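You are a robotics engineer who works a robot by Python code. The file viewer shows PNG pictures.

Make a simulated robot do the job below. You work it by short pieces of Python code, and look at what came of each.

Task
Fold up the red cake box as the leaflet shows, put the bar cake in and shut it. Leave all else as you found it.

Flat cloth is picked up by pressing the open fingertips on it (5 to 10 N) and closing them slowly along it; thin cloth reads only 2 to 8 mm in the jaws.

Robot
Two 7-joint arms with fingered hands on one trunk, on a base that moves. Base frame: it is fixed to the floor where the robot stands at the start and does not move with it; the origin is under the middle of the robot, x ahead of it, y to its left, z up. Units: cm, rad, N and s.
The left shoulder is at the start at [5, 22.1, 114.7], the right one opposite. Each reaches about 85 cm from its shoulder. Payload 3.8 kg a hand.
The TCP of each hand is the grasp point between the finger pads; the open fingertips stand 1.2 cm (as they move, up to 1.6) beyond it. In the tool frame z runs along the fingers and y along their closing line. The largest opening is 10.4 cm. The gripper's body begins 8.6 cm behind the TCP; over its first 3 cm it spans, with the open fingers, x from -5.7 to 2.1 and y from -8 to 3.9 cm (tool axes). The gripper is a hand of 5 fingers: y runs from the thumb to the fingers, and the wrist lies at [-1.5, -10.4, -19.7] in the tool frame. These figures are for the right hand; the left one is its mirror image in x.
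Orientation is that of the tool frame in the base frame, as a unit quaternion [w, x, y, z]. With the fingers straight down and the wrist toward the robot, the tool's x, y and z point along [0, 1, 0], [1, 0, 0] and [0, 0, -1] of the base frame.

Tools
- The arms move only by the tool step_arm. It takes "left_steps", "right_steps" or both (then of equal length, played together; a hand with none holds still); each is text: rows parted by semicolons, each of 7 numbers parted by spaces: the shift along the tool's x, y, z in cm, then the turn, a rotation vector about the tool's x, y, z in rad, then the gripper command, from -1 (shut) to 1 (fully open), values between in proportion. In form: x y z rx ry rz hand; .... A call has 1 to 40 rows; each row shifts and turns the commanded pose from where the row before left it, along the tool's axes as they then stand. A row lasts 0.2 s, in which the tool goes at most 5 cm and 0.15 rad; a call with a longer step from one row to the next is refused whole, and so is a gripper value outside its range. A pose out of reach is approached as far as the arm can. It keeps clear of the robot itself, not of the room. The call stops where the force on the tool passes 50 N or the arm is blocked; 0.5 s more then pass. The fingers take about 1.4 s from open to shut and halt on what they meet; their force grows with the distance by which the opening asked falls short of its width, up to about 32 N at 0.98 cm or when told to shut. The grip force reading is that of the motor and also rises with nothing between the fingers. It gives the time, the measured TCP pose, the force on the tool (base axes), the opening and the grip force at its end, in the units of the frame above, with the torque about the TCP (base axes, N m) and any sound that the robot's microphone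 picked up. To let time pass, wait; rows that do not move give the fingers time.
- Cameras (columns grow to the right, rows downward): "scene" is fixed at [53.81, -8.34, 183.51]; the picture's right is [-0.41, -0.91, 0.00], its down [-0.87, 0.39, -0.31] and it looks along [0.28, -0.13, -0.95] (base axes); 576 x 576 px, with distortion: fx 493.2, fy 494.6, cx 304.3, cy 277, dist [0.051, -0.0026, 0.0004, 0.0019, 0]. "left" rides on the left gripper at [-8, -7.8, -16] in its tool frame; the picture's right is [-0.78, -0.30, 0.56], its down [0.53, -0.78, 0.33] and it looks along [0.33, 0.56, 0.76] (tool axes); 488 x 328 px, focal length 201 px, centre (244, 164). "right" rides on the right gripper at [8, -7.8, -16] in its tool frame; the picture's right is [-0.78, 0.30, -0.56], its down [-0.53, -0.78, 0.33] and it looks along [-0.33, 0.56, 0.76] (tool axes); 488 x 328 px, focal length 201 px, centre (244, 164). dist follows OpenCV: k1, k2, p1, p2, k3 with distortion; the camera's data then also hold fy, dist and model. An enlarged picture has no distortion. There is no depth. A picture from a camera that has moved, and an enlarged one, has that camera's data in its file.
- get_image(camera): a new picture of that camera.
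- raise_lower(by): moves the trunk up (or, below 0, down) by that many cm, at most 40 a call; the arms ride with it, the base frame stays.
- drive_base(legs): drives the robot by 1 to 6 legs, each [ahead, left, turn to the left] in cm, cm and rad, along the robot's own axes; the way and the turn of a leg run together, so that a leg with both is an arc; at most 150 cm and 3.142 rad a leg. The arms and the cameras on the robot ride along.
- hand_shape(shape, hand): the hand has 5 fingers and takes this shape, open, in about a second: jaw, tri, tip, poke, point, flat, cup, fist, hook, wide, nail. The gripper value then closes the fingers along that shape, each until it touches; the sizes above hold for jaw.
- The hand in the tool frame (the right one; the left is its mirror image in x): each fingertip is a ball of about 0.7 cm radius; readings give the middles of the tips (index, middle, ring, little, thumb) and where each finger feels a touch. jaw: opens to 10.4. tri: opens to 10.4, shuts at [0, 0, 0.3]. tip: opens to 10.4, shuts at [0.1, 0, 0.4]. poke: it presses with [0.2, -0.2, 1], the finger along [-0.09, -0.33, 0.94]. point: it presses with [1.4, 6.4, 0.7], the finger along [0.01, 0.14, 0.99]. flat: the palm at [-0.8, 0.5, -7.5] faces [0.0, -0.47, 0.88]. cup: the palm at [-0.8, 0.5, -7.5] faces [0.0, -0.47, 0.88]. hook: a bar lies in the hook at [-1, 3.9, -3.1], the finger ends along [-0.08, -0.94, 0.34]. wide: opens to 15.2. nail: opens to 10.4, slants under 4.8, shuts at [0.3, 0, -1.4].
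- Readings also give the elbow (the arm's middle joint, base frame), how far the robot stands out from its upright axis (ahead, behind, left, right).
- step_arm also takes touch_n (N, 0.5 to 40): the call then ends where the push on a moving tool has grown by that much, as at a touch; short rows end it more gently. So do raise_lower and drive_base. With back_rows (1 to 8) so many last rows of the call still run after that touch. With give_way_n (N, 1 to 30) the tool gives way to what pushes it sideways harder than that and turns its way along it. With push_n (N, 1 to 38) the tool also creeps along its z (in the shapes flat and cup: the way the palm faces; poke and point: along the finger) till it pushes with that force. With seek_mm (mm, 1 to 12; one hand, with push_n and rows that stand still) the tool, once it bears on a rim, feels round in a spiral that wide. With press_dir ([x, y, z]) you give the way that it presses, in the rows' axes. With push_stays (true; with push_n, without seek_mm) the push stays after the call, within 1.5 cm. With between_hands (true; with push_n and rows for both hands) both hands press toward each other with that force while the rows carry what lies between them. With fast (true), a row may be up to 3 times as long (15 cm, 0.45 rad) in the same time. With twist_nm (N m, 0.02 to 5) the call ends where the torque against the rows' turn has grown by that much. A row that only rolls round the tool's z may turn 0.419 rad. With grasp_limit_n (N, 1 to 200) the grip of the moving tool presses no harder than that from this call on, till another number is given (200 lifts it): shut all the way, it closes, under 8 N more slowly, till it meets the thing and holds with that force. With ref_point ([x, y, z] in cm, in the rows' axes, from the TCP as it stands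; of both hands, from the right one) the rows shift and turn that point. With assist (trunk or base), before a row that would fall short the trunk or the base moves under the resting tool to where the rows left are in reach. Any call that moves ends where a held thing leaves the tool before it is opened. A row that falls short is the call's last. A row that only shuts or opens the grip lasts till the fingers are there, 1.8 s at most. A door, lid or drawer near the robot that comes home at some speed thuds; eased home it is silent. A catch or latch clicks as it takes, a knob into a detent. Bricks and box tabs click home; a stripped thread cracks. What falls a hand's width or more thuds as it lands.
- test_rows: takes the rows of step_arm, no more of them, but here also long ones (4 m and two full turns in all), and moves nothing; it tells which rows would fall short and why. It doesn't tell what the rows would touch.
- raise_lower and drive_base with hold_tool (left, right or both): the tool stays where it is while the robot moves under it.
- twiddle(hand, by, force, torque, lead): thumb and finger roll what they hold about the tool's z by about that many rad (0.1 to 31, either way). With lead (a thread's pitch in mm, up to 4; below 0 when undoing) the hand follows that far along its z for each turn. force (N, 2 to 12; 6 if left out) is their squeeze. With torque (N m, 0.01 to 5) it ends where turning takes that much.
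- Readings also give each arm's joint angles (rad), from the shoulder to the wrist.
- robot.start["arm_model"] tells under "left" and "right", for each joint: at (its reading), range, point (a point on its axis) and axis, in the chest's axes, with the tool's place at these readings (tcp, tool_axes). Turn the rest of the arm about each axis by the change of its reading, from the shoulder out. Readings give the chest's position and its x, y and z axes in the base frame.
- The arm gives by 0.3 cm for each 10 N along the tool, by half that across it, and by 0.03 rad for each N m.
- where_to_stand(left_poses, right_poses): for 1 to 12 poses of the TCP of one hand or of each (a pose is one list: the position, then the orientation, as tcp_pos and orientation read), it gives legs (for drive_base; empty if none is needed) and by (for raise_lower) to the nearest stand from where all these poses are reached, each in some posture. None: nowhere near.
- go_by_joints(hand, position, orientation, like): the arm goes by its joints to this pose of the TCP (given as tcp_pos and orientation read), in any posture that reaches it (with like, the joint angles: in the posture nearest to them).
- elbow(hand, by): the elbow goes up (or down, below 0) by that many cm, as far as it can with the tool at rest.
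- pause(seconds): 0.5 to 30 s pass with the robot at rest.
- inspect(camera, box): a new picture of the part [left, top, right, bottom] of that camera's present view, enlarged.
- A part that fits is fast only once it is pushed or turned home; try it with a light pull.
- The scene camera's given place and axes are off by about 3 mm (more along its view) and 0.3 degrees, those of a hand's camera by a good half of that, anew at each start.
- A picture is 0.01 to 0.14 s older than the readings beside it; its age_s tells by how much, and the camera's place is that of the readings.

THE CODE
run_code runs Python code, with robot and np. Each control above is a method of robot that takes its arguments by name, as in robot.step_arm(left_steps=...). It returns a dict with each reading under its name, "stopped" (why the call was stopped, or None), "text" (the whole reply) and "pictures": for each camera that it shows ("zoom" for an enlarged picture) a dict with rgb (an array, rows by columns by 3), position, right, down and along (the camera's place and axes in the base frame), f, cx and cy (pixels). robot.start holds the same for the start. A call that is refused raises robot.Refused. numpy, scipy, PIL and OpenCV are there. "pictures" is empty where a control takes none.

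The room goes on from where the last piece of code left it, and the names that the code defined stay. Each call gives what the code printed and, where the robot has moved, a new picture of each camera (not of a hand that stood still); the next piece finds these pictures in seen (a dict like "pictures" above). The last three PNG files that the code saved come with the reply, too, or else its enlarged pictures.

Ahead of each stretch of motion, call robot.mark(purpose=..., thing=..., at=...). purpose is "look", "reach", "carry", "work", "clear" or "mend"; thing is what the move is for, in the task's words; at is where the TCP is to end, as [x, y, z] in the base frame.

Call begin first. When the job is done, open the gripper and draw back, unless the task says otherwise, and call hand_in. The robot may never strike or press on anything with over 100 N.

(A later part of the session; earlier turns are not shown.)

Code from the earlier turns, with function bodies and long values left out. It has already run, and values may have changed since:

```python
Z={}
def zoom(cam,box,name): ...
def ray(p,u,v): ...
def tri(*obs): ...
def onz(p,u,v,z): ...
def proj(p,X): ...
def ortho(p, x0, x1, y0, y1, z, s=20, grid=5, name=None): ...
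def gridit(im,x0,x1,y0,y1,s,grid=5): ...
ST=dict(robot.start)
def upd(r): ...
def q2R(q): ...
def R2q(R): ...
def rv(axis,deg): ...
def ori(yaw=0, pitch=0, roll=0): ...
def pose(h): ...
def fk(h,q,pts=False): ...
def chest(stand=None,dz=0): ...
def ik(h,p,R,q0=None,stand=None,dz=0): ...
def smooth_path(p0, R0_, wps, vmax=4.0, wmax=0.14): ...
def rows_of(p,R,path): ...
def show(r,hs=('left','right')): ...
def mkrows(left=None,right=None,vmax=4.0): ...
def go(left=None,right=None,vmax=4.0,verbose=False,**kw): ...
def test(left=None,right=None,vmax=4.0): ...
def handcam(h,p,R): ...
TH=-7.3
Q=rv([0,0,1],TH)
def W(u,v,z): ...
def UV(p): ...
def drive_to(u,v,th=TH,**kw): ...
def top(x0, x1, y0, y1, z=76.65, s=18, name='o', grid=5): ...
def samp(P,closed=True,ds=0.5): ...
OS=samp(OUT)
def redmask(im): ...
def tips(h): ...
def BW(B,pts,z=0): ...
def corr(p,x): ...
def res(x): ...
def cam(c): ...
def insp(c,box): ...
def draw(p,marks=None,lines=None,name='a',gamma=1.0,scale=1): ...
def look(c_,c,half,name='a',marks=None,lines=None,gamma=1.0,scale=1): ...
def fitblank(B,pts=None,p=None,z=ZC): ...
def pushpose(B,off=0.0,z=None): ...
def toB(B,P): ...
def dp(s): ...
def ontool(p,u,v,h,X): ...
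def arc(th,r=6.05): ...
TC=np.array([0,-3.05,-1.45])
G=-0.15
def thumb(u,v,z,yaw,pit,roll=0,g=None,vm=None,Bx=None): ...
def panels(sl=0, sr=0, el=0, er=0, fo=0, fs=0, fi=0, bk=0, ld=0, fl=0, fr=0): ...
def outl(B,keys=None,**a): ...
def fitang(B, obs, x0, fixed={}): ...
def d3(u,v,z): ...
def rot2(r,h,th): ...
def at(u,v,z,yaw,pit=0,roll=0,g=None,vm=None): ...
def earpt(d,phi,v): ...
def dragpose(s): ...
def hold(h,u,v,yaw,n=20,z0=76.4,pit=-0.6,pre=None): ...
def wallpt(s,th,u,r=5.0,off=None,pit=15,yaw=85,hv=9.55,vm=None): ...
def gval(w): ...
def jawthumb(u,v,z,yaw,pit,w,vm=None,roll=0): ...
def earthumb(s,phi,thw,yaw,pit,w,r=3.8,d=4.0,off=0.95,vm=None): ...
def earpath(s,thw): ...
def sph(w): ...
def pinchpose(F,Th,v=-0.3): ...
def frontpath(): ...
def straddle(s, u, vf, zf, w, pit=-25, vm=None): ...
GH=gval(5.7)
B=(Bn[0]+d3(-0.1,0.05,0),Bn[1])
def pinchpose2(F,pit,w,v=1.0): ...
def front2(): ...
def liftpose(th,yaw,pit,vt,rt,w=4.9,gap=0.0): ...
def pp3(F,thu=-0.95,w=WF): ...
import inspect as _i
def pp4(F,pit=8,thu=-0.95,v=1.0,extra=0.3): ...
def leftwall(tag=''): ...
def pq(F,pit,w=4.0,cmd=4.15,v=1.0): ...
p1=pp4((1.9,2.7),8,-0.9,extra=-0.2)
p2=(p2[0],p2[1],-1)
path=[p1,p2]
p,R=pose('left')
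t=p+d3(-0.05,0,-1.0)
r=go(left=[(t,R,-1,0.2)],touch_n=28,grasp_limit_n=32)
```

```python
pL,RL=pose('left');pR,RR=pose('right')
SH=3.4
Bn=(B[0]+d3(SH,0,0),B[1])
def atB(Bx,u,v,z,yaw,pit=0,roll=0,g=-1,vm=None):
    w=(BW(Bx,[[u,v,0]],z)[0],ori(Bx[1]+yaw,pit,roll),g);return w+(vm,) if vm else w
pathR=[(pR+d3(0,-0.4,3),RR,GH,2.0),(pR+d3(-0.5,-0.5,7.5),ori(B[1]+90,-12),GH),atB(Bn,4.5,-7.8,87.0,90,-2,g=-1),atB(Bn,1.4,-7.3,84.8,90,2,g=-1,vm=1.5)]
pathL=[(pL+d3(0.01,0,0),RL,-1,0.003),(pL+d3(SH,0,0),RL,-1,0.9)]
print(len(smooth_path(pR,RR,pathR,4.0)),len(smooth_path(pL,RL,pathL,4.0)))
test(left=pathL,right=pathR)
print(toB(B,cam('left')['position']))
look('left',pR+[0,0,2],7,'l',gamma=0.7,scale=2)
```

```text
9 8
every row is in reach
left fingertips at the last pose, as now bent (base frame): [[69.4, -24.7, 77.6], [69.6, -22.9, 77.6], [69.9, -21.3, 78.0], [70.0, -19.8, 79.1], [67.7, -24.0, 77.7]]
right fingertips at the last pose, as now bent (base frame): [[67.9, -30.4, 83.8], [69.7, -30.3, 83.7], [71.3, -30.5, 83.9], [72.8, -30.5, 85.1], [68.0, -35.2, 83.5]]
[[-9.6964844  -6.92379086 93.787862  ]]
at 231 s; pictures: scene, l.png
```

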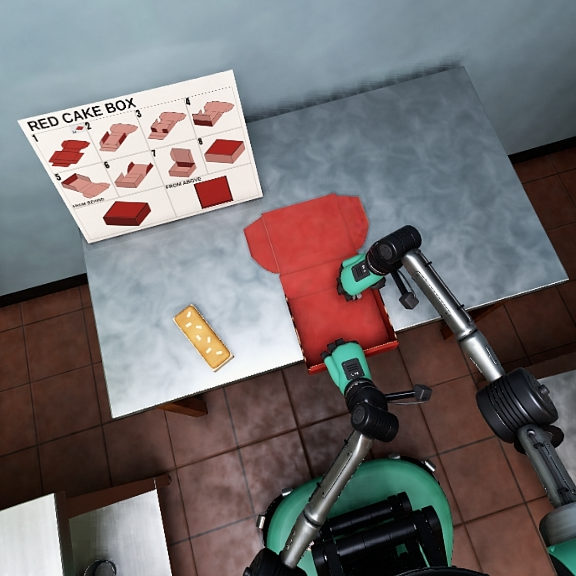

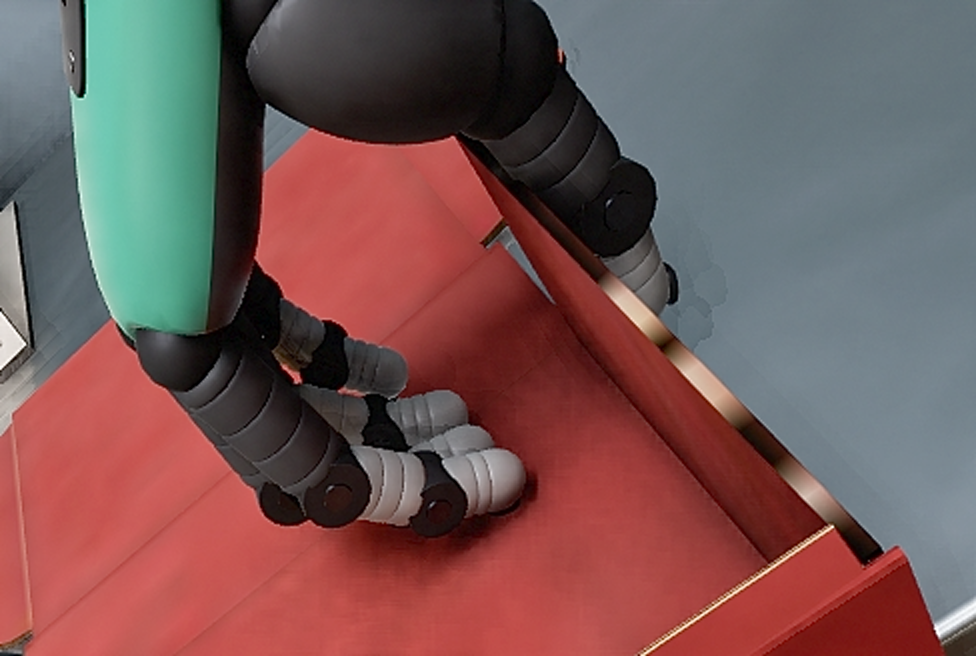

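```python
def ontoolx(p,u,v,h,x):
    P,R=pose(h);d=p['along']+p['right']*(u-p['cx'])/p['f']+p['down']*(v-p['cy'])/p['f']
    o=R.T@(p['position']-P);d=R.T@d;t=(x-o[0])/d[0];return (o+t*d).round(2)
for n,(u,v,x) in dict(MCP=(180,355,1.2),PIP=(335,490,1.3),DIP=(437,510,1.3),tip=(495,478,0.6),tIP=(620,210,0.9),ttip=(645,290,0),tMCP=(510,75,0.5)).items():
    print(n,ontoolx(Z['l'],(u+.5)/2-.5,(v+.5)/2-.5,'right',x))
robot.mark(purpose="work",thing="box front wall, ease the pressure",at=pL.round(1).tolist())
r=go(left=[(pL+d3(-0.1,0.05,0.8),RL,-1,0.45)])
pL,RL=pose('left')
robot.mark(purpose="clear",thing="box floor",at=(pR+[0,0,1]).round(1).tolist())
r=go(right=[(pR+d3(0,-0.2,1.0),RR,GH,0.5)])
pR2,RR=pose('right');print(toB(B,tips('left')).round(2))
```

```text
MCP [ 1.2   2.77 -7.83]
PIP [ 1.3   3.61 -3.43]
DIP [ 1.3   2.89 -1.03]
tip [0.6  1.81 0.14]
tIP [ 0.9  -3.84 -1.72]
ttip [ 0.   -2.99  0.52]
tMCP [ 0.5  -4.3  -4.98]
stopped: None t 231.5 []
  left [64.75, -23.49, 78.9] [0.049, 0.748, 0.661, 0.04] F [-0.9, 0.0, 4.8] gap 1.17 gf 32.4 elb [35.17, 6.23, 86.82]
stopped: None t 232.6 []
  right [77.18, -34.61, 78.52] [-0.007, 0.072, 0.985, -0.158] F [-0.3, -5.6, 12.5] gap 5.49 gf 0.0 elb [45.64, -42.47, 100.22]
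[[ 1.45  0.18 78.77]
 [ 1.44  2.18 78.78]
 [ 1.56  3.65 79.02]
 [ 1.46  5.16 80.26]
 [-0.21  0.79 78.89]]
at 233 s; pictures: scene, right
```

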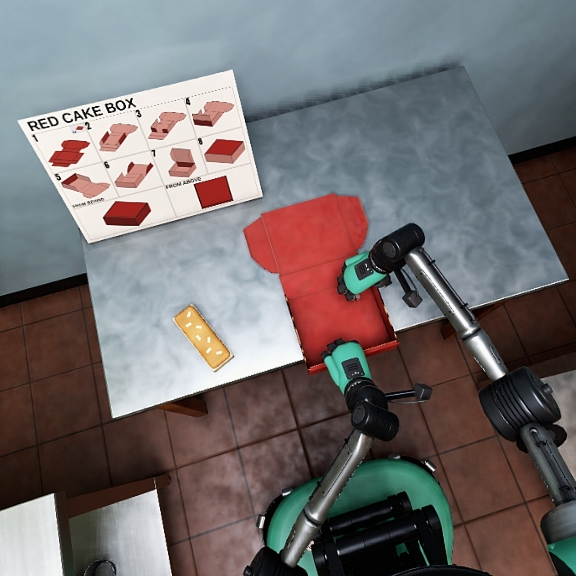

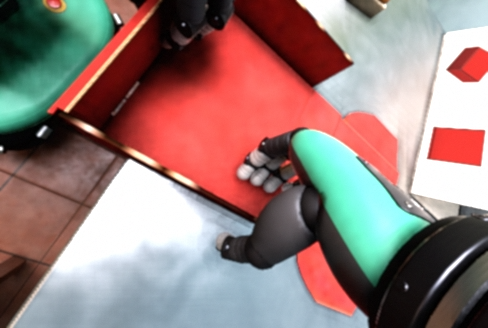

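```python
pL,RL=pose('left');pR,RR=pose('right')
pathR=[(pR+d3(0,0,3.5),RR,GH,1.8),(pR+d3(-0.5,0,7.5),ori(B[1]+90,-12),GH),atB(Bn,5.5,-7.8,87.5,90,-3,g=-1,vm=3),atB(Bn,1.4,-7.3,85.6,90,2,g=-1,vm=1.2)]
pathL=[(pL+d3(0.009,0,0),RL,-1,0.003),(pL+d3(SH,0,0.1),RL,-1,0.7)]
robot.mark(purpose="carry",thing="box, fully onto the table; right hand to the front wall's top",at=pathL[-1][0].round(1).tolist())
r=go(left=pathL,right=pathR)
print(toB(Bn,tips('left')).round(2));print(toB(Bn,tips('right')).round(2))
look('left',BW(Bn,[[0.5,-7,0]],82.5)[0],5,'l',gamma=0.7,scale=2)
look('right',BW(Bn,[[0.5,-7,0]],82.5)[0],5,'r',gamma=0.7,scale=2)
```

```text
stopped: None t 235.2 []
  left [68.46, -23.88, 78.9] [0.048, 0.744, 0.665, 0.042] F [-1.4, 0.8, 5.0] gap 1.01 gf 31.8 elb [37.43, 4.74, 87.77]
  right [68.57, -32.18, 84.98] [-0.001, 0.055, 0.998, 0.011] F [0.3, 0.5, 0.1] gap 1.56 gf 0.0 elb [37.79, -47.47, 94.05]
[[ 1.77  0.16 78.77]
 [ 1.75  2.25 78.77]
 [ 1.66  3.82 79.21]
 [ 1.6   5.21 80.24]
 [ 0.11  0.86 78.89]]
[[ 0.97 -5.76 84.57]
 [ 2.66 -6.29 84.64]
 [ 4.3  -6.1  84.87]
 [ 5.8  -5.16 86.19]
 [ 1.63 -8.99 84.65]]
at 236 s; pictures: scene, right, left, l.png, r.png
```

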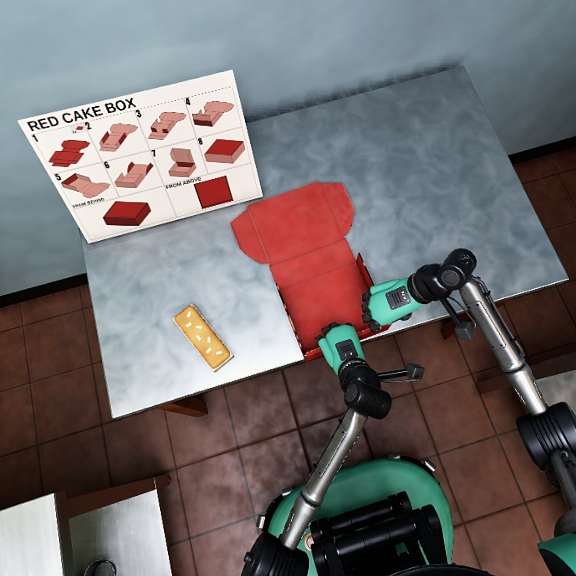

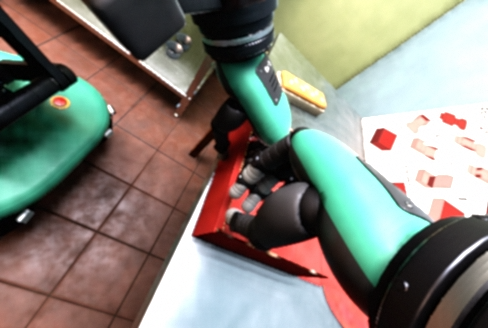

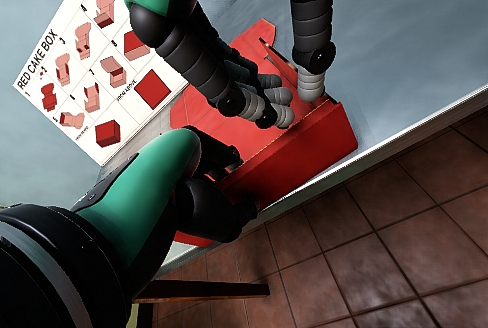

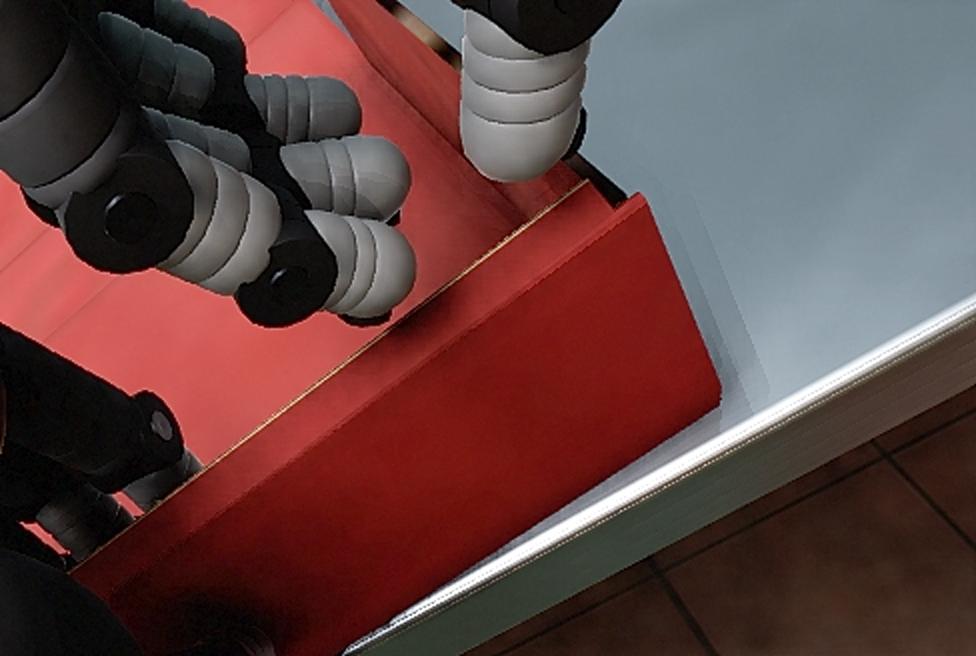

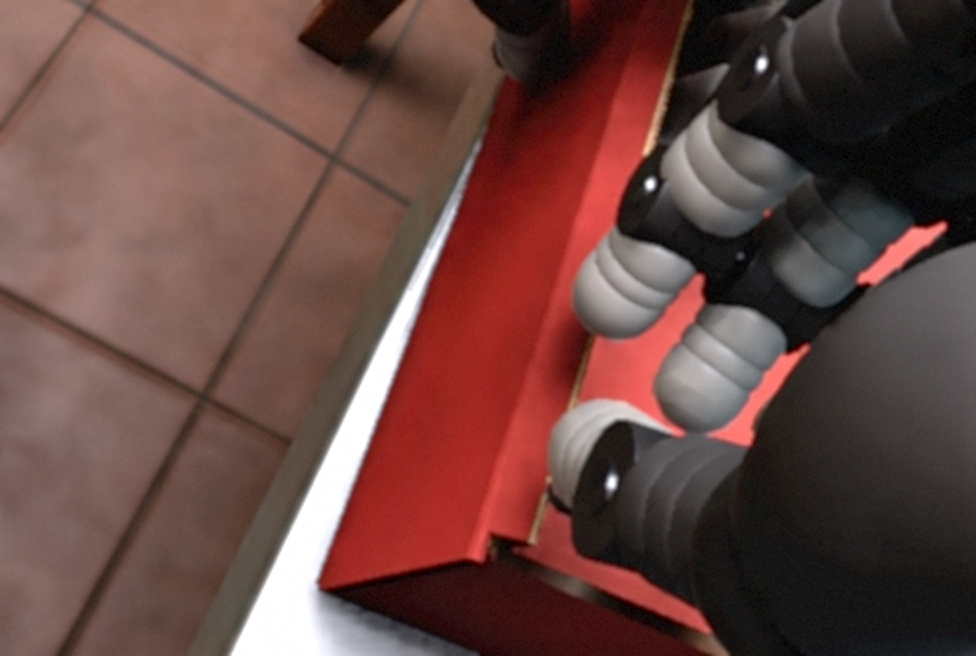

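```python
p=look('scene',W(33,-16,76.3),14,'s',gamma=0.8)
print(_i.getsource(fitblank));print(OS.keys() if isinstance(OS,dict) else type(OS))
p=look('scene',W(20,-24,76.3),26,'s2',gamma=0.8)
```

```text
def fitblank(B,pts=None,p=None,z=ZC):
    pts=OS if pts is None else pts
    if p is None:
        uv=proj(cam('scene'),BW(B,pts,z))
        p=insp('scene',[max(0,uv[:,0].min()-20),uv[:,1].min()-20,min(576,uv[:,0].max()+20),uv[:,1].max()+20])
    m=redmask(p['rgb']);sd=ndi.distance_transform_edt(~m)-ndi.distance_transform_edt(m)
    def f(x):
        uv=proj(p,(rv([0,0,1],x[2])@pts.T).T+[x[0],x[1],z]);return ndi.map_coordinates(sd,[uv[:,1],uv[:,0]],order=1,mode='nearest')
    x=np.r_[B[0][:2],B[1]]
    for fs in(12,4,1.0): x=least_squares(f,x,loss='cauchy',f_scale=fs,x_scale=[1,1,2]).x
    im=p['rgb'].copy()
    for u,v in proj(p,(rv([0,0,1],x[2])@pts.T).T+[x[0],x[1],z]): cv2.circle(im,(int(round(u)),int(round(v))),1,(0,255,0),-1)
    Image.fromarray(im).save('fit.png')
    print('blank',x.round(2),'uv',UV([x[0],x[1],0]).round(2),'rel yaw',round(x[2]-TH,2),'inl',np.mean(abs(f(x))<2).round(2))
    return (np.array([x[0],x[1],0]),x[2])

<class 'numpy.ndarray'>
at 236 s; pictures: s.png, s2.png
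```

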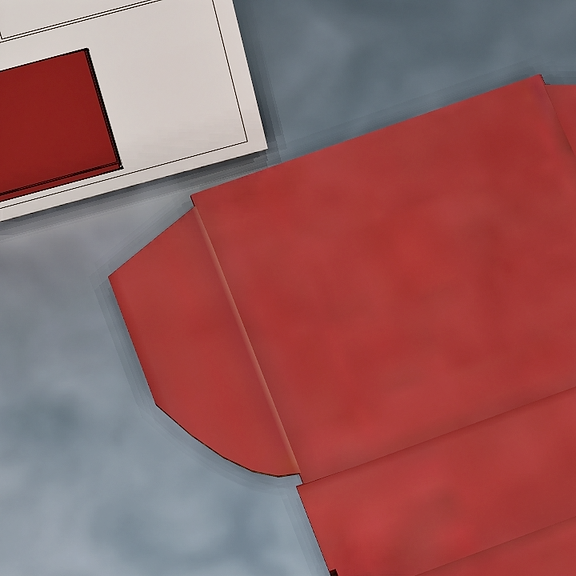

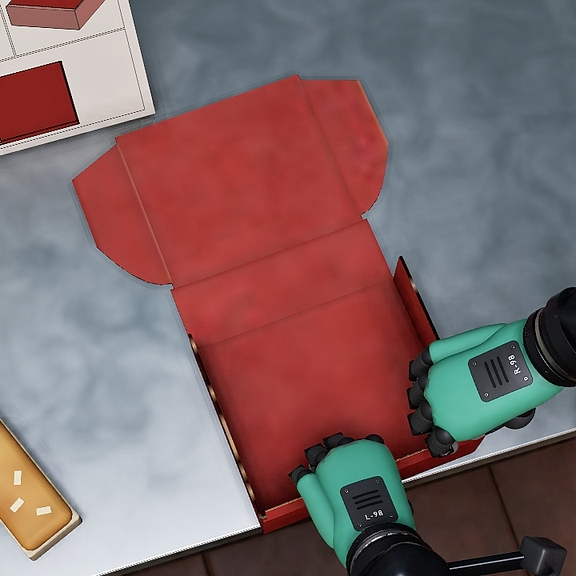

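```python
LID=OS[OS[:,0]>19.0]
B0=(Bn[0]+d3(0.3,0,0),Bn[1]+4.5)
B1=fitblank(B0,LID)
print(toB(B1,tips('left')).round(2));print(toB(B1,tips('right')).round(2))
# inner crease's right end, from both hand cameras
pl,pr=Z['l'],Z['r']
def px(u,v): return (u+.5)/2-.5,(v+.5)/2-.5
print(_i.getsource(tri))
for nm,a,b in (('inner crease end',(587,180),(531,543)),('outer top corner',(643,193),(486,562)),('outer bottom corner',(721,402),(320,585))):
    X=tri([(pl,*px(*a)),(pr,*px(*b))]);print(nm,X,toB(B1,X[0] if isinstance(X,tuple) else X).round(2))
```

```text
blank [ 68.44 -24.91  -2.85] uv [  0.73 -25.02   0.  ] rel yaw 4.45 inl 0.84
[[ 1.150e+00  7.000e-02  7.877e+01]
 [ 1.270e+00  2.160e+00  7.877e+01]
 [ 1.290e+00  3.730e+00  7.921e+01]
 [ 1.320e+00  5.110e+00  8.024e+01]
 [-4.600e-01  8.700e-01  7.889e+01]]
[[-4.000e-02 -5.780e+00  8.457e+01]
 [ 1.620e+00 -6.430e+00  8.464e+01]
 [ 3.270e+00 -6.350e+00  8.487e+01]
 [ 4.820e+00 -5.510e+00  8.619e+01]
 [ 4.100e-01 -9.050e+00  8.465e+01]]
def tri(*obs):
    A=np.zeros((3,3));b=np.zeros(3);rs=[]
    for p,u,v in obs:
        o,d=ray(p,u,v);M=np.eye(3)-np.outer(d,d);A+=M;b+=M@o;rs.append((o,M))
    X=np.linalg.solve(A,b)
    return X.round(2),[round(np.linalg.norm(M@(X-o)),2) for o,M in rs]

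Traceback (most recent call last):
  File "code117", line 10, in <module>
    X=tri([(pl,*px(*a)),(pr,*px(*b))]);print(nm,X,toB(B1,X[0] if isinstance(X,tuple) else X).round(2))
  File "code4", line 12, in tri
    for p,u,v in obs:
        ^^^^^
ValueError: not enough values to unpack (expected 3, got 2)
at 236 s; pictures: fit.png
```

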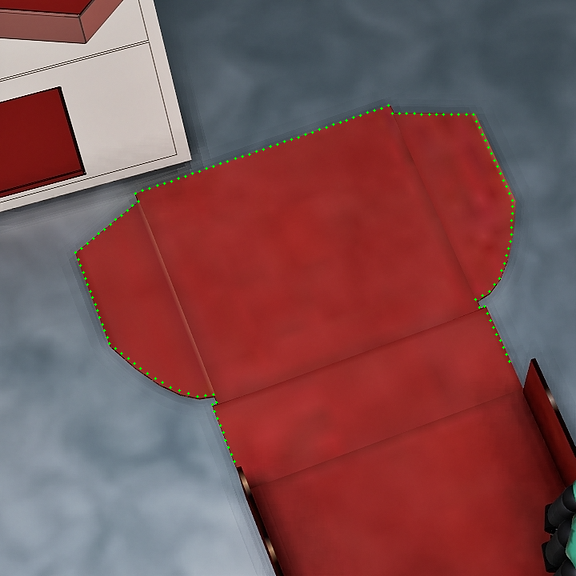

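```python
for nm,a,b in (('inner crease end',(587,180),(531,543)),('outer top corner',(643,193),(486,562)),('outer bottom corner',(721,402),(320,585))):
    X=tri((pl,*px(*a)),(pr,*px(*b)));print(nm,X,toB(B1,X[0]).round(2))
print('tips in cams',proj(pl,tips('right')[[0,1,4]])*2,proj(pr,tips('right')[[0,1,4]])*2)
for nm,a,b in (('index',(368,270),(617,292)),('middle',(366,178),(704,382)),('thumb',(522,125),(600,452))):
    X=tri((pl,*px(*a)),(pr,*px(*b)));print(nm,X,toB(B1,X[0]).round(2))
```

```text
inner crease end (array([ 69.14, -34.53,  82.09]), [np.float64(0.05), np.float64(0.05)]) [[ 1.17 -9.57 82.09]]
outer top corner (array([ 68.62, -34.96,  81.71]), [np.float64(0.13), np.float64(0.13)]) [[  0.68 -10.03  81.71]]
outer bottom corner (array([ 68.43, -34.81,  75.37]), [np.float64(0.11), np.float64(0.11)]) [[ 0.48 -9.89 75.37]]
tips in cams [[346.83433763 282.53716251]
 [338.06713552 194.6579812 ]
 [524.08694935 109.3868162 ]] [[615.43966642 242.74156448]
 [696.66145287 328.62831893]
 [582.25513007 464.2895012 ]]
index (array([ 68.66, -31.06,  83.98]), [np.float64(0.04), np.float64(0.04)]) [[ 0.52 -6.13 83.98]]
middle (array([ 70.34, -31.92,  84.11]), [np.float64(0.03), np.float64(0.03)]) [[ 2.24 -6.91 84.11]]
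thumb (array([ 68.55, -33.78,  84.51]), [np.float64(0.15), np.float64(0.15)]) [[ 0.55 -8.86 84.51]]
at 236 s; pictures: none, as the robot has not moved
```

```python
w1=atB(B1,1.12,-7.05,84.2,90,2,g=-1,vm=0.6);w2=atB(B1,1.12,-7.05,82.6,90,2,g=-1,vm=0.3)
robot.mark(purpose="work",thing="front wall's top, press the tabs into their slots",at=w2[0].round(1).tolist())
r=go(right=[w1,w2],touch_n=6,grasp_limit_n=9);print(r.get('right_touch'));print(toB(B1,tips('right')).round(2));print([k for k in r if k not in ST or 'sound' in k])
look('left',BW(B1,[[0.5,-7,0]],82.5)[0],4,'l',gamma=0.7,scale=2)
```

```text
stopped: stopped in row 6 (right hand): the force on the tool changed by as much as was asked; the commanded pose now lies on the row's line, as far along as the tool got t 237.3 []
  right [69.21, -31.87, 83.95] [0.002, 0.028, 0.999, 0.02] F [0.6, 0.7, 0.8] gap 0.02 gf 8.7 elb [38.65, -46.95, 94.34]
None
[[ 0.55 -6.37 83.59]
 [ 2.15 -6.75 83.72]
 [ 3.8  -6.58 83.86]
 [ 5.43 -6.57 85.2 ]
 [ 1.1  -7.25 83.72]]
[]
at 237 s; pictures: scene, right, l.png
```

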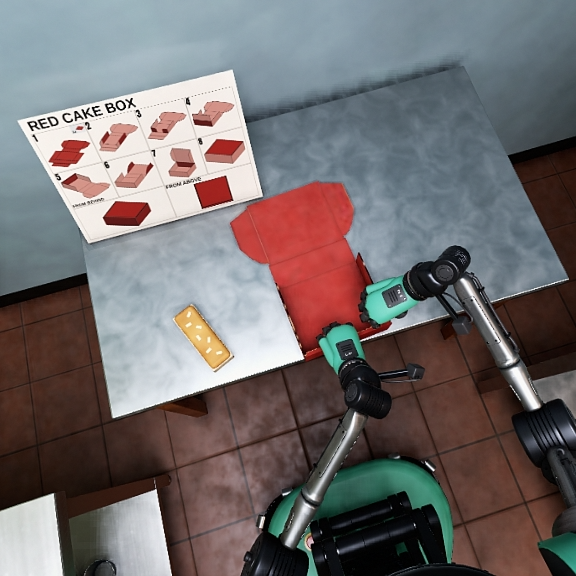

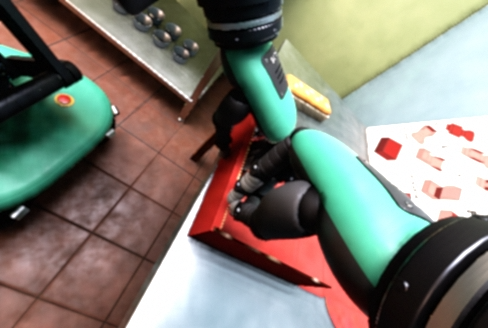

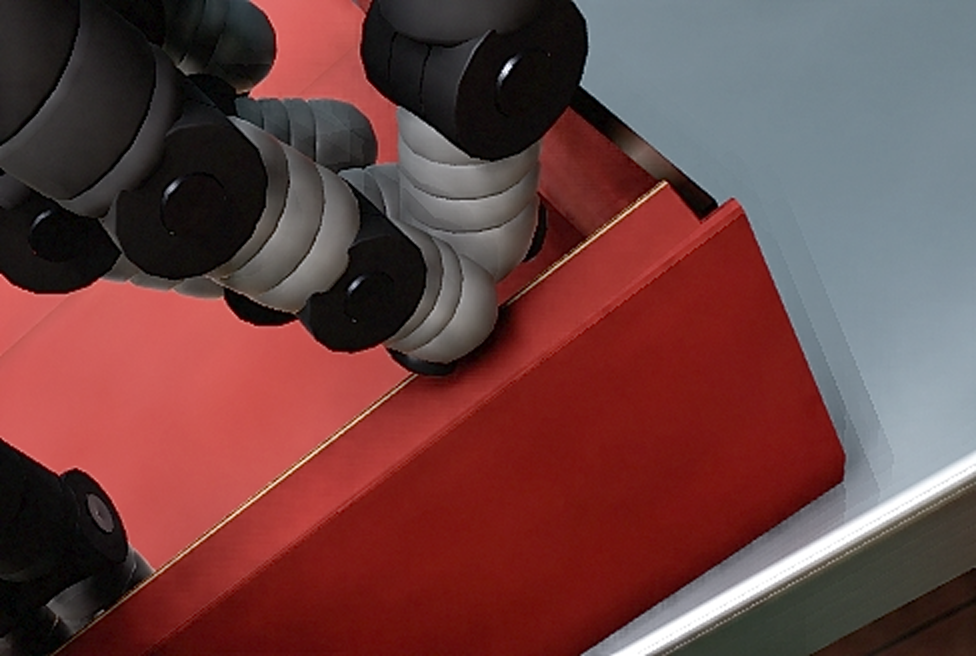

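```python
p,R=pose('right')
r=upd(robot.step_arm(right_steps='; '.join(['0 0 0 0 0 0 -1']*6),push_n=28,press_dir=(R.T@[0,0,-1]).tolist()));print(r['text'])
print(toB(B1,tips('right')).round(2));print(toB(B1,tips('left')).round(2))
look('left',BW(B1,[[0.5,-7,0]],82.5)[0],4,'l',gamma=0.7,scale=2)
```

```text
time_s: 238.7
left_tcp_pos: [68.3, -24.1, 79.01]
left_orientation: [0.048, 0.747, 0.662, 0.041]
left_ft_force: [3.5, -2.4, -0.7]
left_mean force: [2.37, -1.92, 0.24]
left_torque: [0.0, 0.04, -0.09]
left_finger_gap: 1.1
left_gripper_force: 32.2
left_shape: jaw
left_fingertips: [[-0.7, 1.22, 0.42], [1.06, 1.2, 0.39], [2.73, 1.19, -0.07], [4.16, 1.26, -1.19], [-0.14, -0.46, 0.04]]
left_touch: [[-0.66, 0.92, 0.32], [1.02, 0.83, 0.29], [2.68, 0.67, -0.12], [4.18, 0.7, -1.27], [-0.16, -0.08, 0.01]]
left_joint angles: [0.45, -0.028, -0.778, 1.709, 2.798, 1.4, -2.354]
left_elbow: [37.52, 4.81, 87.78]
right_tcp_pos: [69.26, -31.6, 83.89]
right_orientation: [0.005, 0.027, 0.999, 0.025]
right_ft_force: [-3.0, 2.4, 29.5]
right_mean force: [-1.82, 1.47, 21.16]
right_torque: [0.16, 0.2, 0.0]
right_finger_gap: 0.02
right_gripper_force: 9.3
right_shape: jaw
right_fingertips: [[0.65, 0.2, 0.43], [-1.04, 0.16, 0.24], [-2.69, 0.35, 0.11], [-4.32, 0.42, -1.22], [-0.07, -0.49, 0.38]]
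right_touch: [[0.49, 0.24, 0.9], -, -, -, -]
right_joint angles: [0.777, 0.375, -0.365, 1.417, 1.225, -1.688, -1.192]
right_elbow: [38.65, -46.95, 94.34]
right joints allow a turn about the tool's z of: [2.443, -1.92]
trunk travel left (down, up): [-22.7, 23.0]
robot x, y, heading: [19.16, -12.33, -0.128]
stands out: [59.3, 37.4, 35.7, 38.9]
chest position: [19.93, -12.44, 115.33]
chest axes: [[0.9825, -0.1266, -0.1363], [0.1277, 0.9918, -0.0006], [0.1353, -0.0168, 0.9907]]
[[ 0.5  -6.42 83.46]
 [ 2.19 -6.48 83.67]
 [ 3.84 -6.3  83.82]
 [ 5.46 -6.3  85.17]
 [ 1.22 -7.11 83.49]]
[[ 1.030e+00  1.000e-02  7.875e+01]
 [ 1.130e+00  1.770e+00  7.877e+01]
 [ 1.180e+00  3.440e+00  7.922e+01]
 [ 1.210e+00  4.880e+00  8.034e+01]
 [-6.400e-01  6.900e-01  7.891e+01]]
at 239 s; pictures: scene, l.png
```

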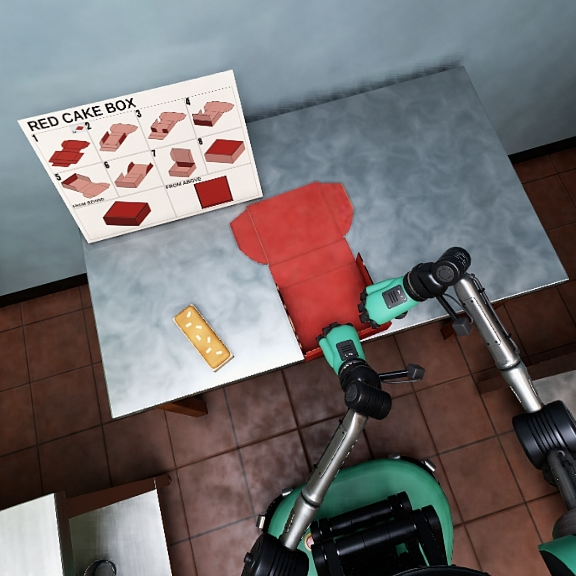

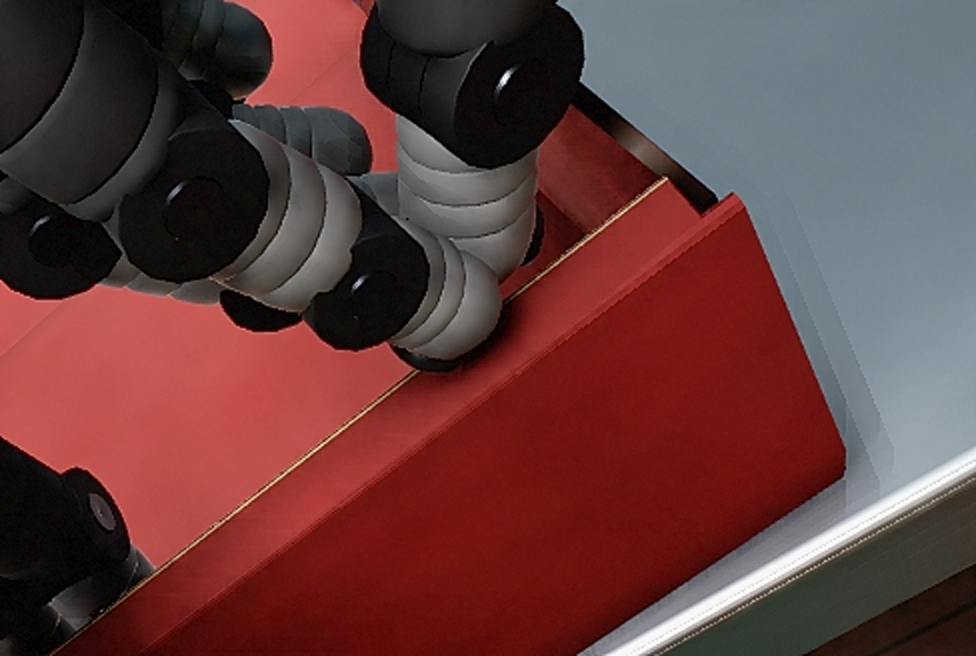

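```python
look('right',BW(B1,[[0.2,-9.6,0]],82.4)[0],1.8,'r',gamma=0.55,scale=2)
look('left',BW(B1,[[0.2,-9.4,0]],82.3)[0],1.6,'l',gamma=0.55,scale=2)
look('scene',BW(B1,[[8,0,0]],82)[0],14,'s',gamma=0.7,lines=outl(B1,['walll','wallr'],sl=90,sr=90),scale=2)
```

```text
at 239 s; pictures: r.png, l.png, s.png
```

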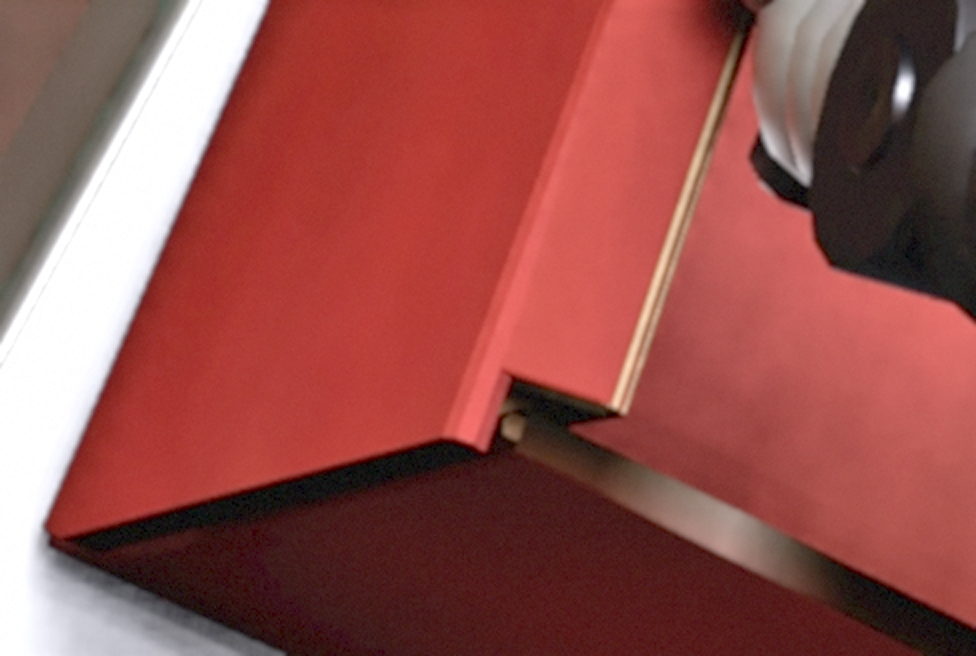

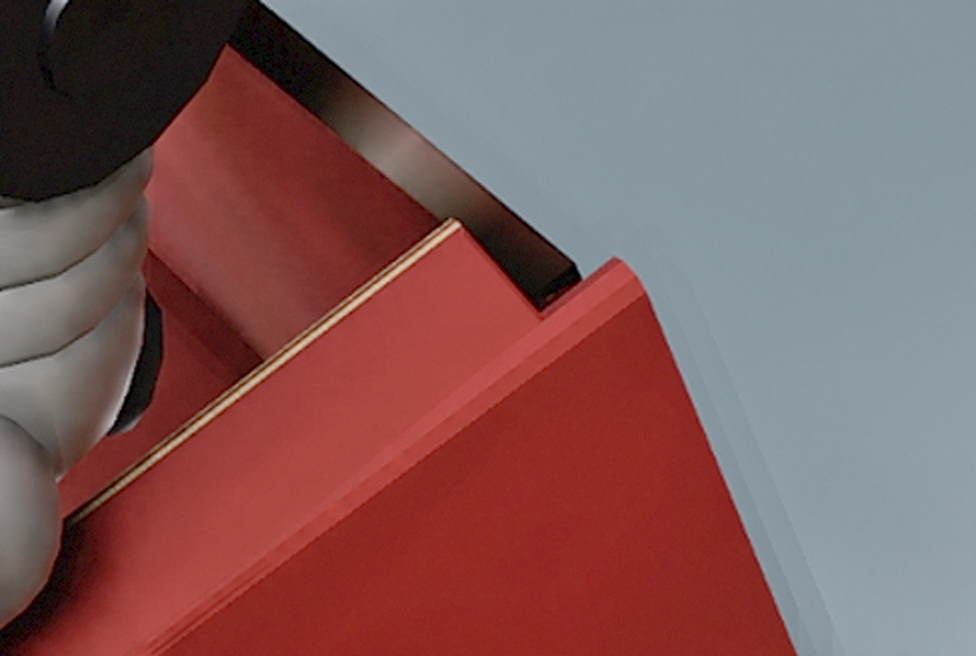

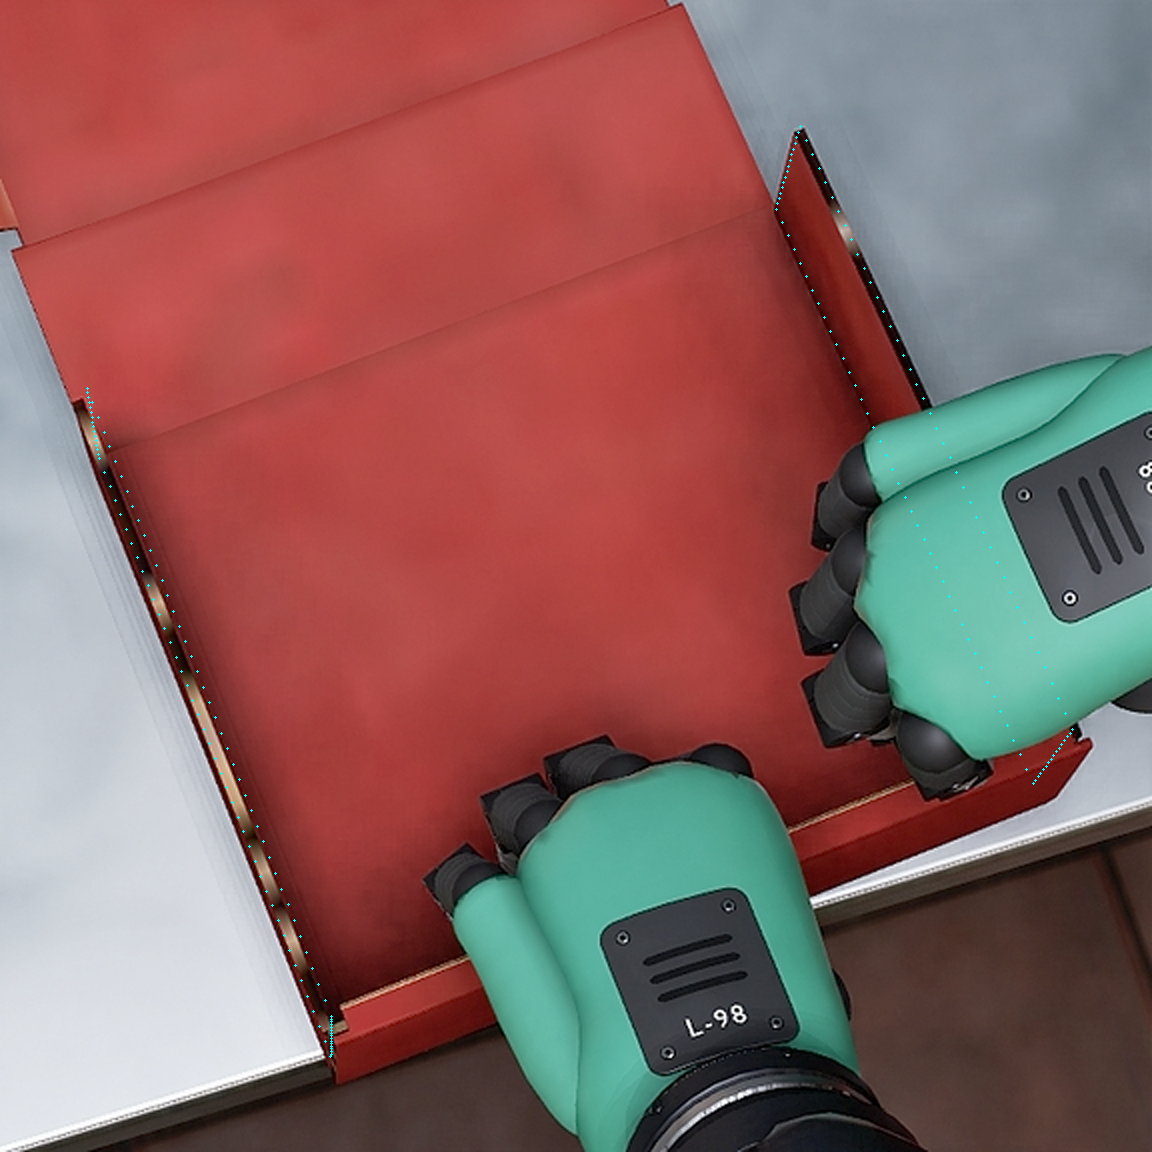

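```python
pl,pr=Z['l'],Z['r']
for nm,a,b in (('strip front',(541,318),(509,373)),('strip far',(462,229),(612,403)),('cream',(453,218),(627,413)),('outer top in',(617,257),(487,450)),('outer top out',(646,292),(443,437))):
    X=tri((pl,*px(*a)),(pr,*px(*b)));print(nm,X[1],toB(B1,X[0]).round(2))
def onv(p,u,v,Bx,vv):
    o,d=ray(p,u,v);o=toB(Bx,o)[0];d=rv([0,0,1],-Bx[1])@d;return (o+d*(vv-o[1])/d[1]).round(2)
for nm,a,b,vv in (('strip front',(541,318),(509,373),-9.3),('strip far',(462,229),(612,403),-9.3),('cream',(453,218),(627,413),-9.3),('outer top in',(617,257),(487,450),-9.7),('outer top out',(646,292),(443,437),-9.7),('bottom',(0,0),(47,527),-9.7)):
    print(nm,onv(pr,*px(*b),B1,vv))
print(toB(B1,pl['position']),toB(B1,pr['position']))
```

```text
strip front [np.float64(0.07), np.float64(0.07)] [[ 0.44 -9.64 82.02]]
strip far [np.float64(0.07), np.float64(0.07)] [[ 0.96 -9.63 82.33]]
cream [np.float64(0.07), np.float64(0.07)] [[ 1.07 -9.64 82.32]]
outer top in [np.float64(0.07), np.float64(0.07)] [[  0.47 -10.07  82.01]]
outer top out [np.float64(0.06), np.float64(0.06)] [[  0.26 -10.07  81.9 ]]
strip front [ 0.87 -9.3  81.15]
strip far [ 1.4 -9.3 81.5]
cream [ 1.53 -9.3  81.47]
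outer top in [ 0.98 -9.7  80.96]
outer top out [ 0.76 -9.7  80.81]
bottom [ 0.57 -9.7  74.86]
[[-10.5191951   -6.50405277  93.78756028]] [[ -6.83688847 -15.32371599  99.19311367]]
at 239 s; pictures: none, as the robot has not moved
```

```python
p,R=pose('right')
r=upd(robot.step_arm(right_steps='; '.join(['0 0 0 0 0 0 -1']*2),push_n=32,press_dir=(R.T@[0,0,-1]).tolist(),push_stays=True));show(r,['right'])
r=upd(robot.step_arm(left_steps='; '.join(['0 0 0 0 0 0 -1']*5),grasp_limit_n=12));print(r['text'])
print(toB(B1,tips('right')).round(2));print(toB(B1,tips('left')).round(2))
look('right',BW(B1,[[0.2,-9.6,0]],82.4)[0],1.8,'r',gamma=0.55,scale=2)
```

```text
stopped: None t 239.3 []
  right [69.25, -31.55, 83.88] [0.006, 0.029, 0.999, 0.026] F [-1.1, 1.4, 30.6] gap 0.02 gf 8.9 elb [38.36, -46.8, 94.22]
time_s: 240.8
left_tcp_pos: [68.25, -24.13, 79.0]
left_orientation: [0.048, 0.747, 0.662, 0.04]
left_ft_force: [1.8, -2.6, 0.8]
left_mean force: [1.99, -2.74, 0.11]
left_torque: [-0.08, 0.04, -0.05]
left_finger_gap: 1.26
left_gripper_force: 12.6
left_shape: jaw
left_fingertips: [[-0.62, 1.3, 0.35], [0.98, 1.31, 0.44], [2.83, 1.34, -0.04], [4.24, 1.21, -1.23], [-0.05, -0.67, -0.02]]
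left_touch: [[-0.55, 0.89, 0.3], [0.97, 0.82, 0.33], [2.67, 0.65, -0.17], [4.26, 0.78, -1.31], [-0.04, -0.07, 0.12]]
left_joint angles: [0.45, -0.028, -0.778, 1.709, 2.8, 1.401, -2.354]
left_elbow: [37.52, 4.81, 87.78]
right_tcp_pos: [69.28, -31.72, 83.54]
right_orientation: [0.006, 0.029, 0.999, 0.026]
right_ft_force: [-1.4, 2.1, 29.0]
right_mean force: [-1.24, 1.97, 29.3]
right_still pressing with: 32
right_torque: [0.21, 0.19, -0.03]
right_finger_gap: 0.02
right_gripper_force: 8.8
right_shape: jaw
right_fingertips: [[0.65, 0.2, 0.43], [-1.04, 0.16, 0.24], [-2.69, 0.35, 0.11], [-4.32, 0.42, -1.22], [-0.07, -0.49, 0.38]]
right_touch: [[0.46, 0.39, 0.83], -, -, -, -]
right_joint angles: [0.773, 0.375, -0.365, 1.415, 1.223, -1.682, -1.197]
right_elbow: [38.59, -47.11, 94.28]
left joints allow a turn about the tool's z of: [0.175, -0.349]
trunk travel left (down, up): [-22.7, 23.0]
robot x, y, heading: [19.16, -12.33, -0.128]
stands out: [59.2, 37.4, 35.7, 38.9]
chest position: [19.94, -12.43, 115.33]
chest axes: [[0.9825, -0.1266, -0.1364], [0.1277, 0.9918, -0.0007], [0.1354, -0.0168, 0.9907]]
heard: click, click
[[ 0.53 -6.53 83.11]
 [ 2.22 -6.6  83.32]
 [ 3.87 -6.43 83.48]
 [ 5.48 -6.44 84.83]
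 [ 1.24 -7.23 83.14]]
[[ 1.050e+00  5.000e-02  7.882e+01]
 [ 1.190e+00  1.650e+00  7.872e+01]
 [ 1.290e+00  3.500e+00  7.920e+01]
 [ 1.110e+00  4.930e+00  8.036e+01]
 [-9.000e-01  7.700e-01  7.894e+01]]
at 241 s; pictures: scene, r.png
```

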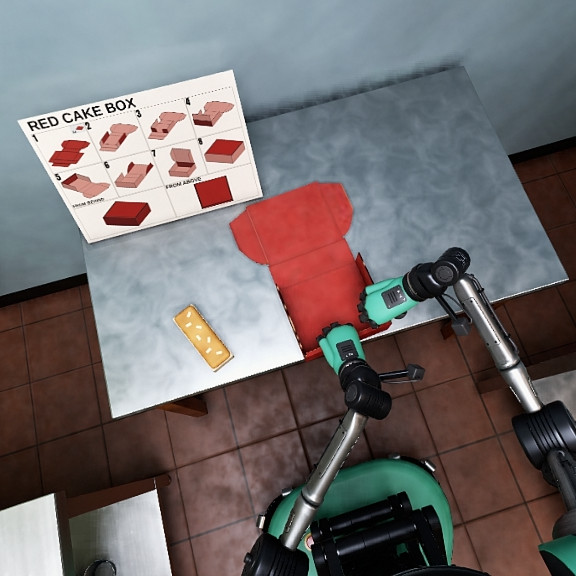

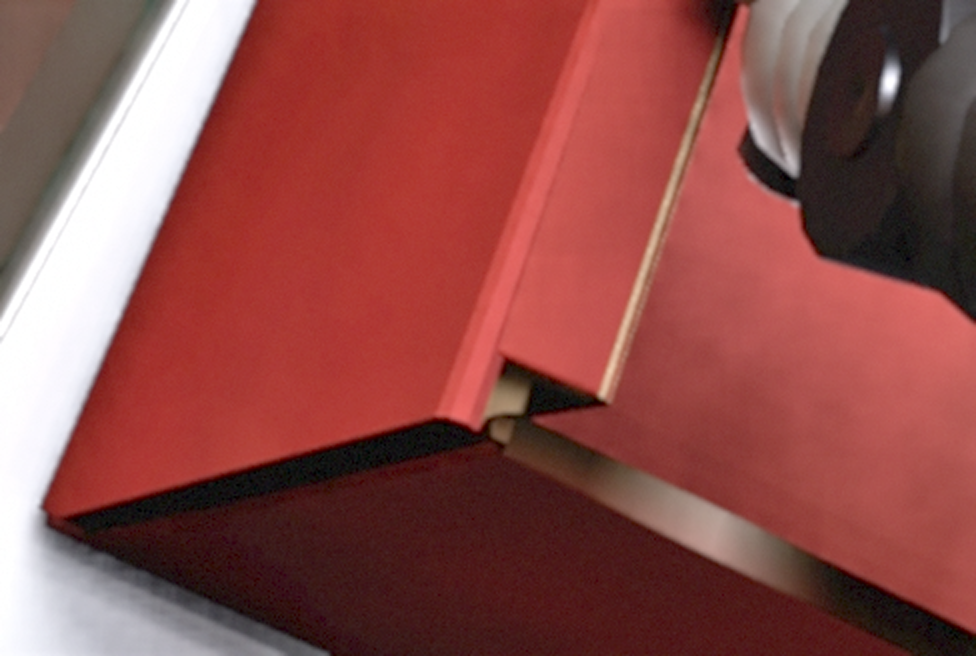

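```python
print(TC,G)
def ori2(yaw,pit,lean=0,Bx=None):
    # box-relative: yaw, pitch, then lean of the hand's body toward the robot (about box v)
    Bx=Bp if Bx is None else Bx
    return rv([0,0,1],Bx[1])@rv([0,1,0],-lean)@ori(yaw,pit)
Bp=(W(-5.5,-25,0),TH)
pL,RL=pose('left')
for fwd in (8,12):
  sh=-Q@np.array([fwd,0,0.]) if Q.shape==(3,3) else None
  print('=== forward',fwd)
  tl=pL+Q@np.array([-6.2,0,-0.7])+sh
  for lean in (15,):
    a=(BW(Bp,[[31,11,0]],80.5)[0]+sh,ori2(90,-20,lean),-0.15)
    b=(BW(Bp,[[31,9.5,0]],80.0)[0]+sh,ori2(90,12,lean),-0.15)
    c=(BW(Bp,[[31,-11,0]],80.5)[0]+sh,ori2(90,20,lean),-0.15)
    d=(BW(Bp,[[31,-9.5,0]],80.0)[0]+sh,ori2(90,-12,lean),-0.15)
    pR,RR=pose('right')
    test(left=[(tl,RL,-1)],right=[(pR+[6,0,8],RR,-0.15),a,b,c,d],vmax=4.5)
print(robot.start['arm_model']['left'])
```

```text
[ 0.   -3.05 -1.45] -0.15
=== forward 8
right hand would fall short: row 8, 15, 16, 17 (row 8: the arm is stretched; short by 3.4 cm and 0.07 rad; another posture of the arm reaches the last pose; with assist the robot looks for a place from which the rows are in reach)
left fingertips at the last pose, as now bent (base frame): [[55.6, -23.0, 78.0], [55.7, -21.4, 78.0], [55.8, -19.6, 78.4], [55.8, -18.1, 79.6], [53.6, -22.3, 78.2]]
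right fingertips at the last pose, as now bent (base frame): [[83.4, -36.6, 77.8], [85.0, -36.7, 78.3], [86.5, -36.8, 78.8], [87.8, -36.4, 80.4], [83.9, -37.3, 78.2]]
=== forward 12
every row is in reach
left fingertips at the last pose, as now bent (base frame): [[51.6, -22.5, 78.0], [51.7, -20.9, 78.0], [51.8, -19.1, 78.4], [51.8, -17.6, 79.6], [49.6, -21.8, 78.1]]
right fingertips at the last pose, as now bent (base frame): [[79.4, -36.1, 77.8], [81.0, -36.2, 78.3], [82.5, -36.3, 78.9], [83.8, -35.9, 80.4], [79.9, -36.8, 78.2]]
{'at': [1.27898, -0.01134, -1.01212, 1.53362, 0.41766, -1.79891, 1.05575], 'range': [[-1.15192, 2.96706], [-0.40143, 2.56563], [-2.56563, 2.56563], [0.03491, 2.51327], [-2.86234, 2.86234], [-2.00713, 2.00713], [-3.00197, 3.00197]], 'point': [[3.97, 15.22, 0.02], [3.97, 22.13, 0.02], [12.36, 22.03, -2.5], [32.36, 19.28, -6.87], [37.05, 10.45, -2.53], [41.04, -8.46, 8.61], [44.93, -8.46, 4.73]], 'axis': [[0.0, -1.0, 0.0001], [0.2875, 0.0001, 0.9578], [-0.9577, 0.0114, 0.2875], [-0.2496, -0.5302, -0.8103], [-0.1787, 0.8476, -0.4996], [-0.6142, -0.4928, -0.6164], [-0.7083, -0.0001, 0.7059]], 'slides': [False, False, False, False, False, False, False], 'tcp': [54.16, -9.96, -9.44], 'tool_axes': [[-0.0001, 1.0, 0.0], [0.99, 0.0001, 0.1409], [0.1409, 0.0, -0.99]]}
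at 241 s; pictures: scene
```

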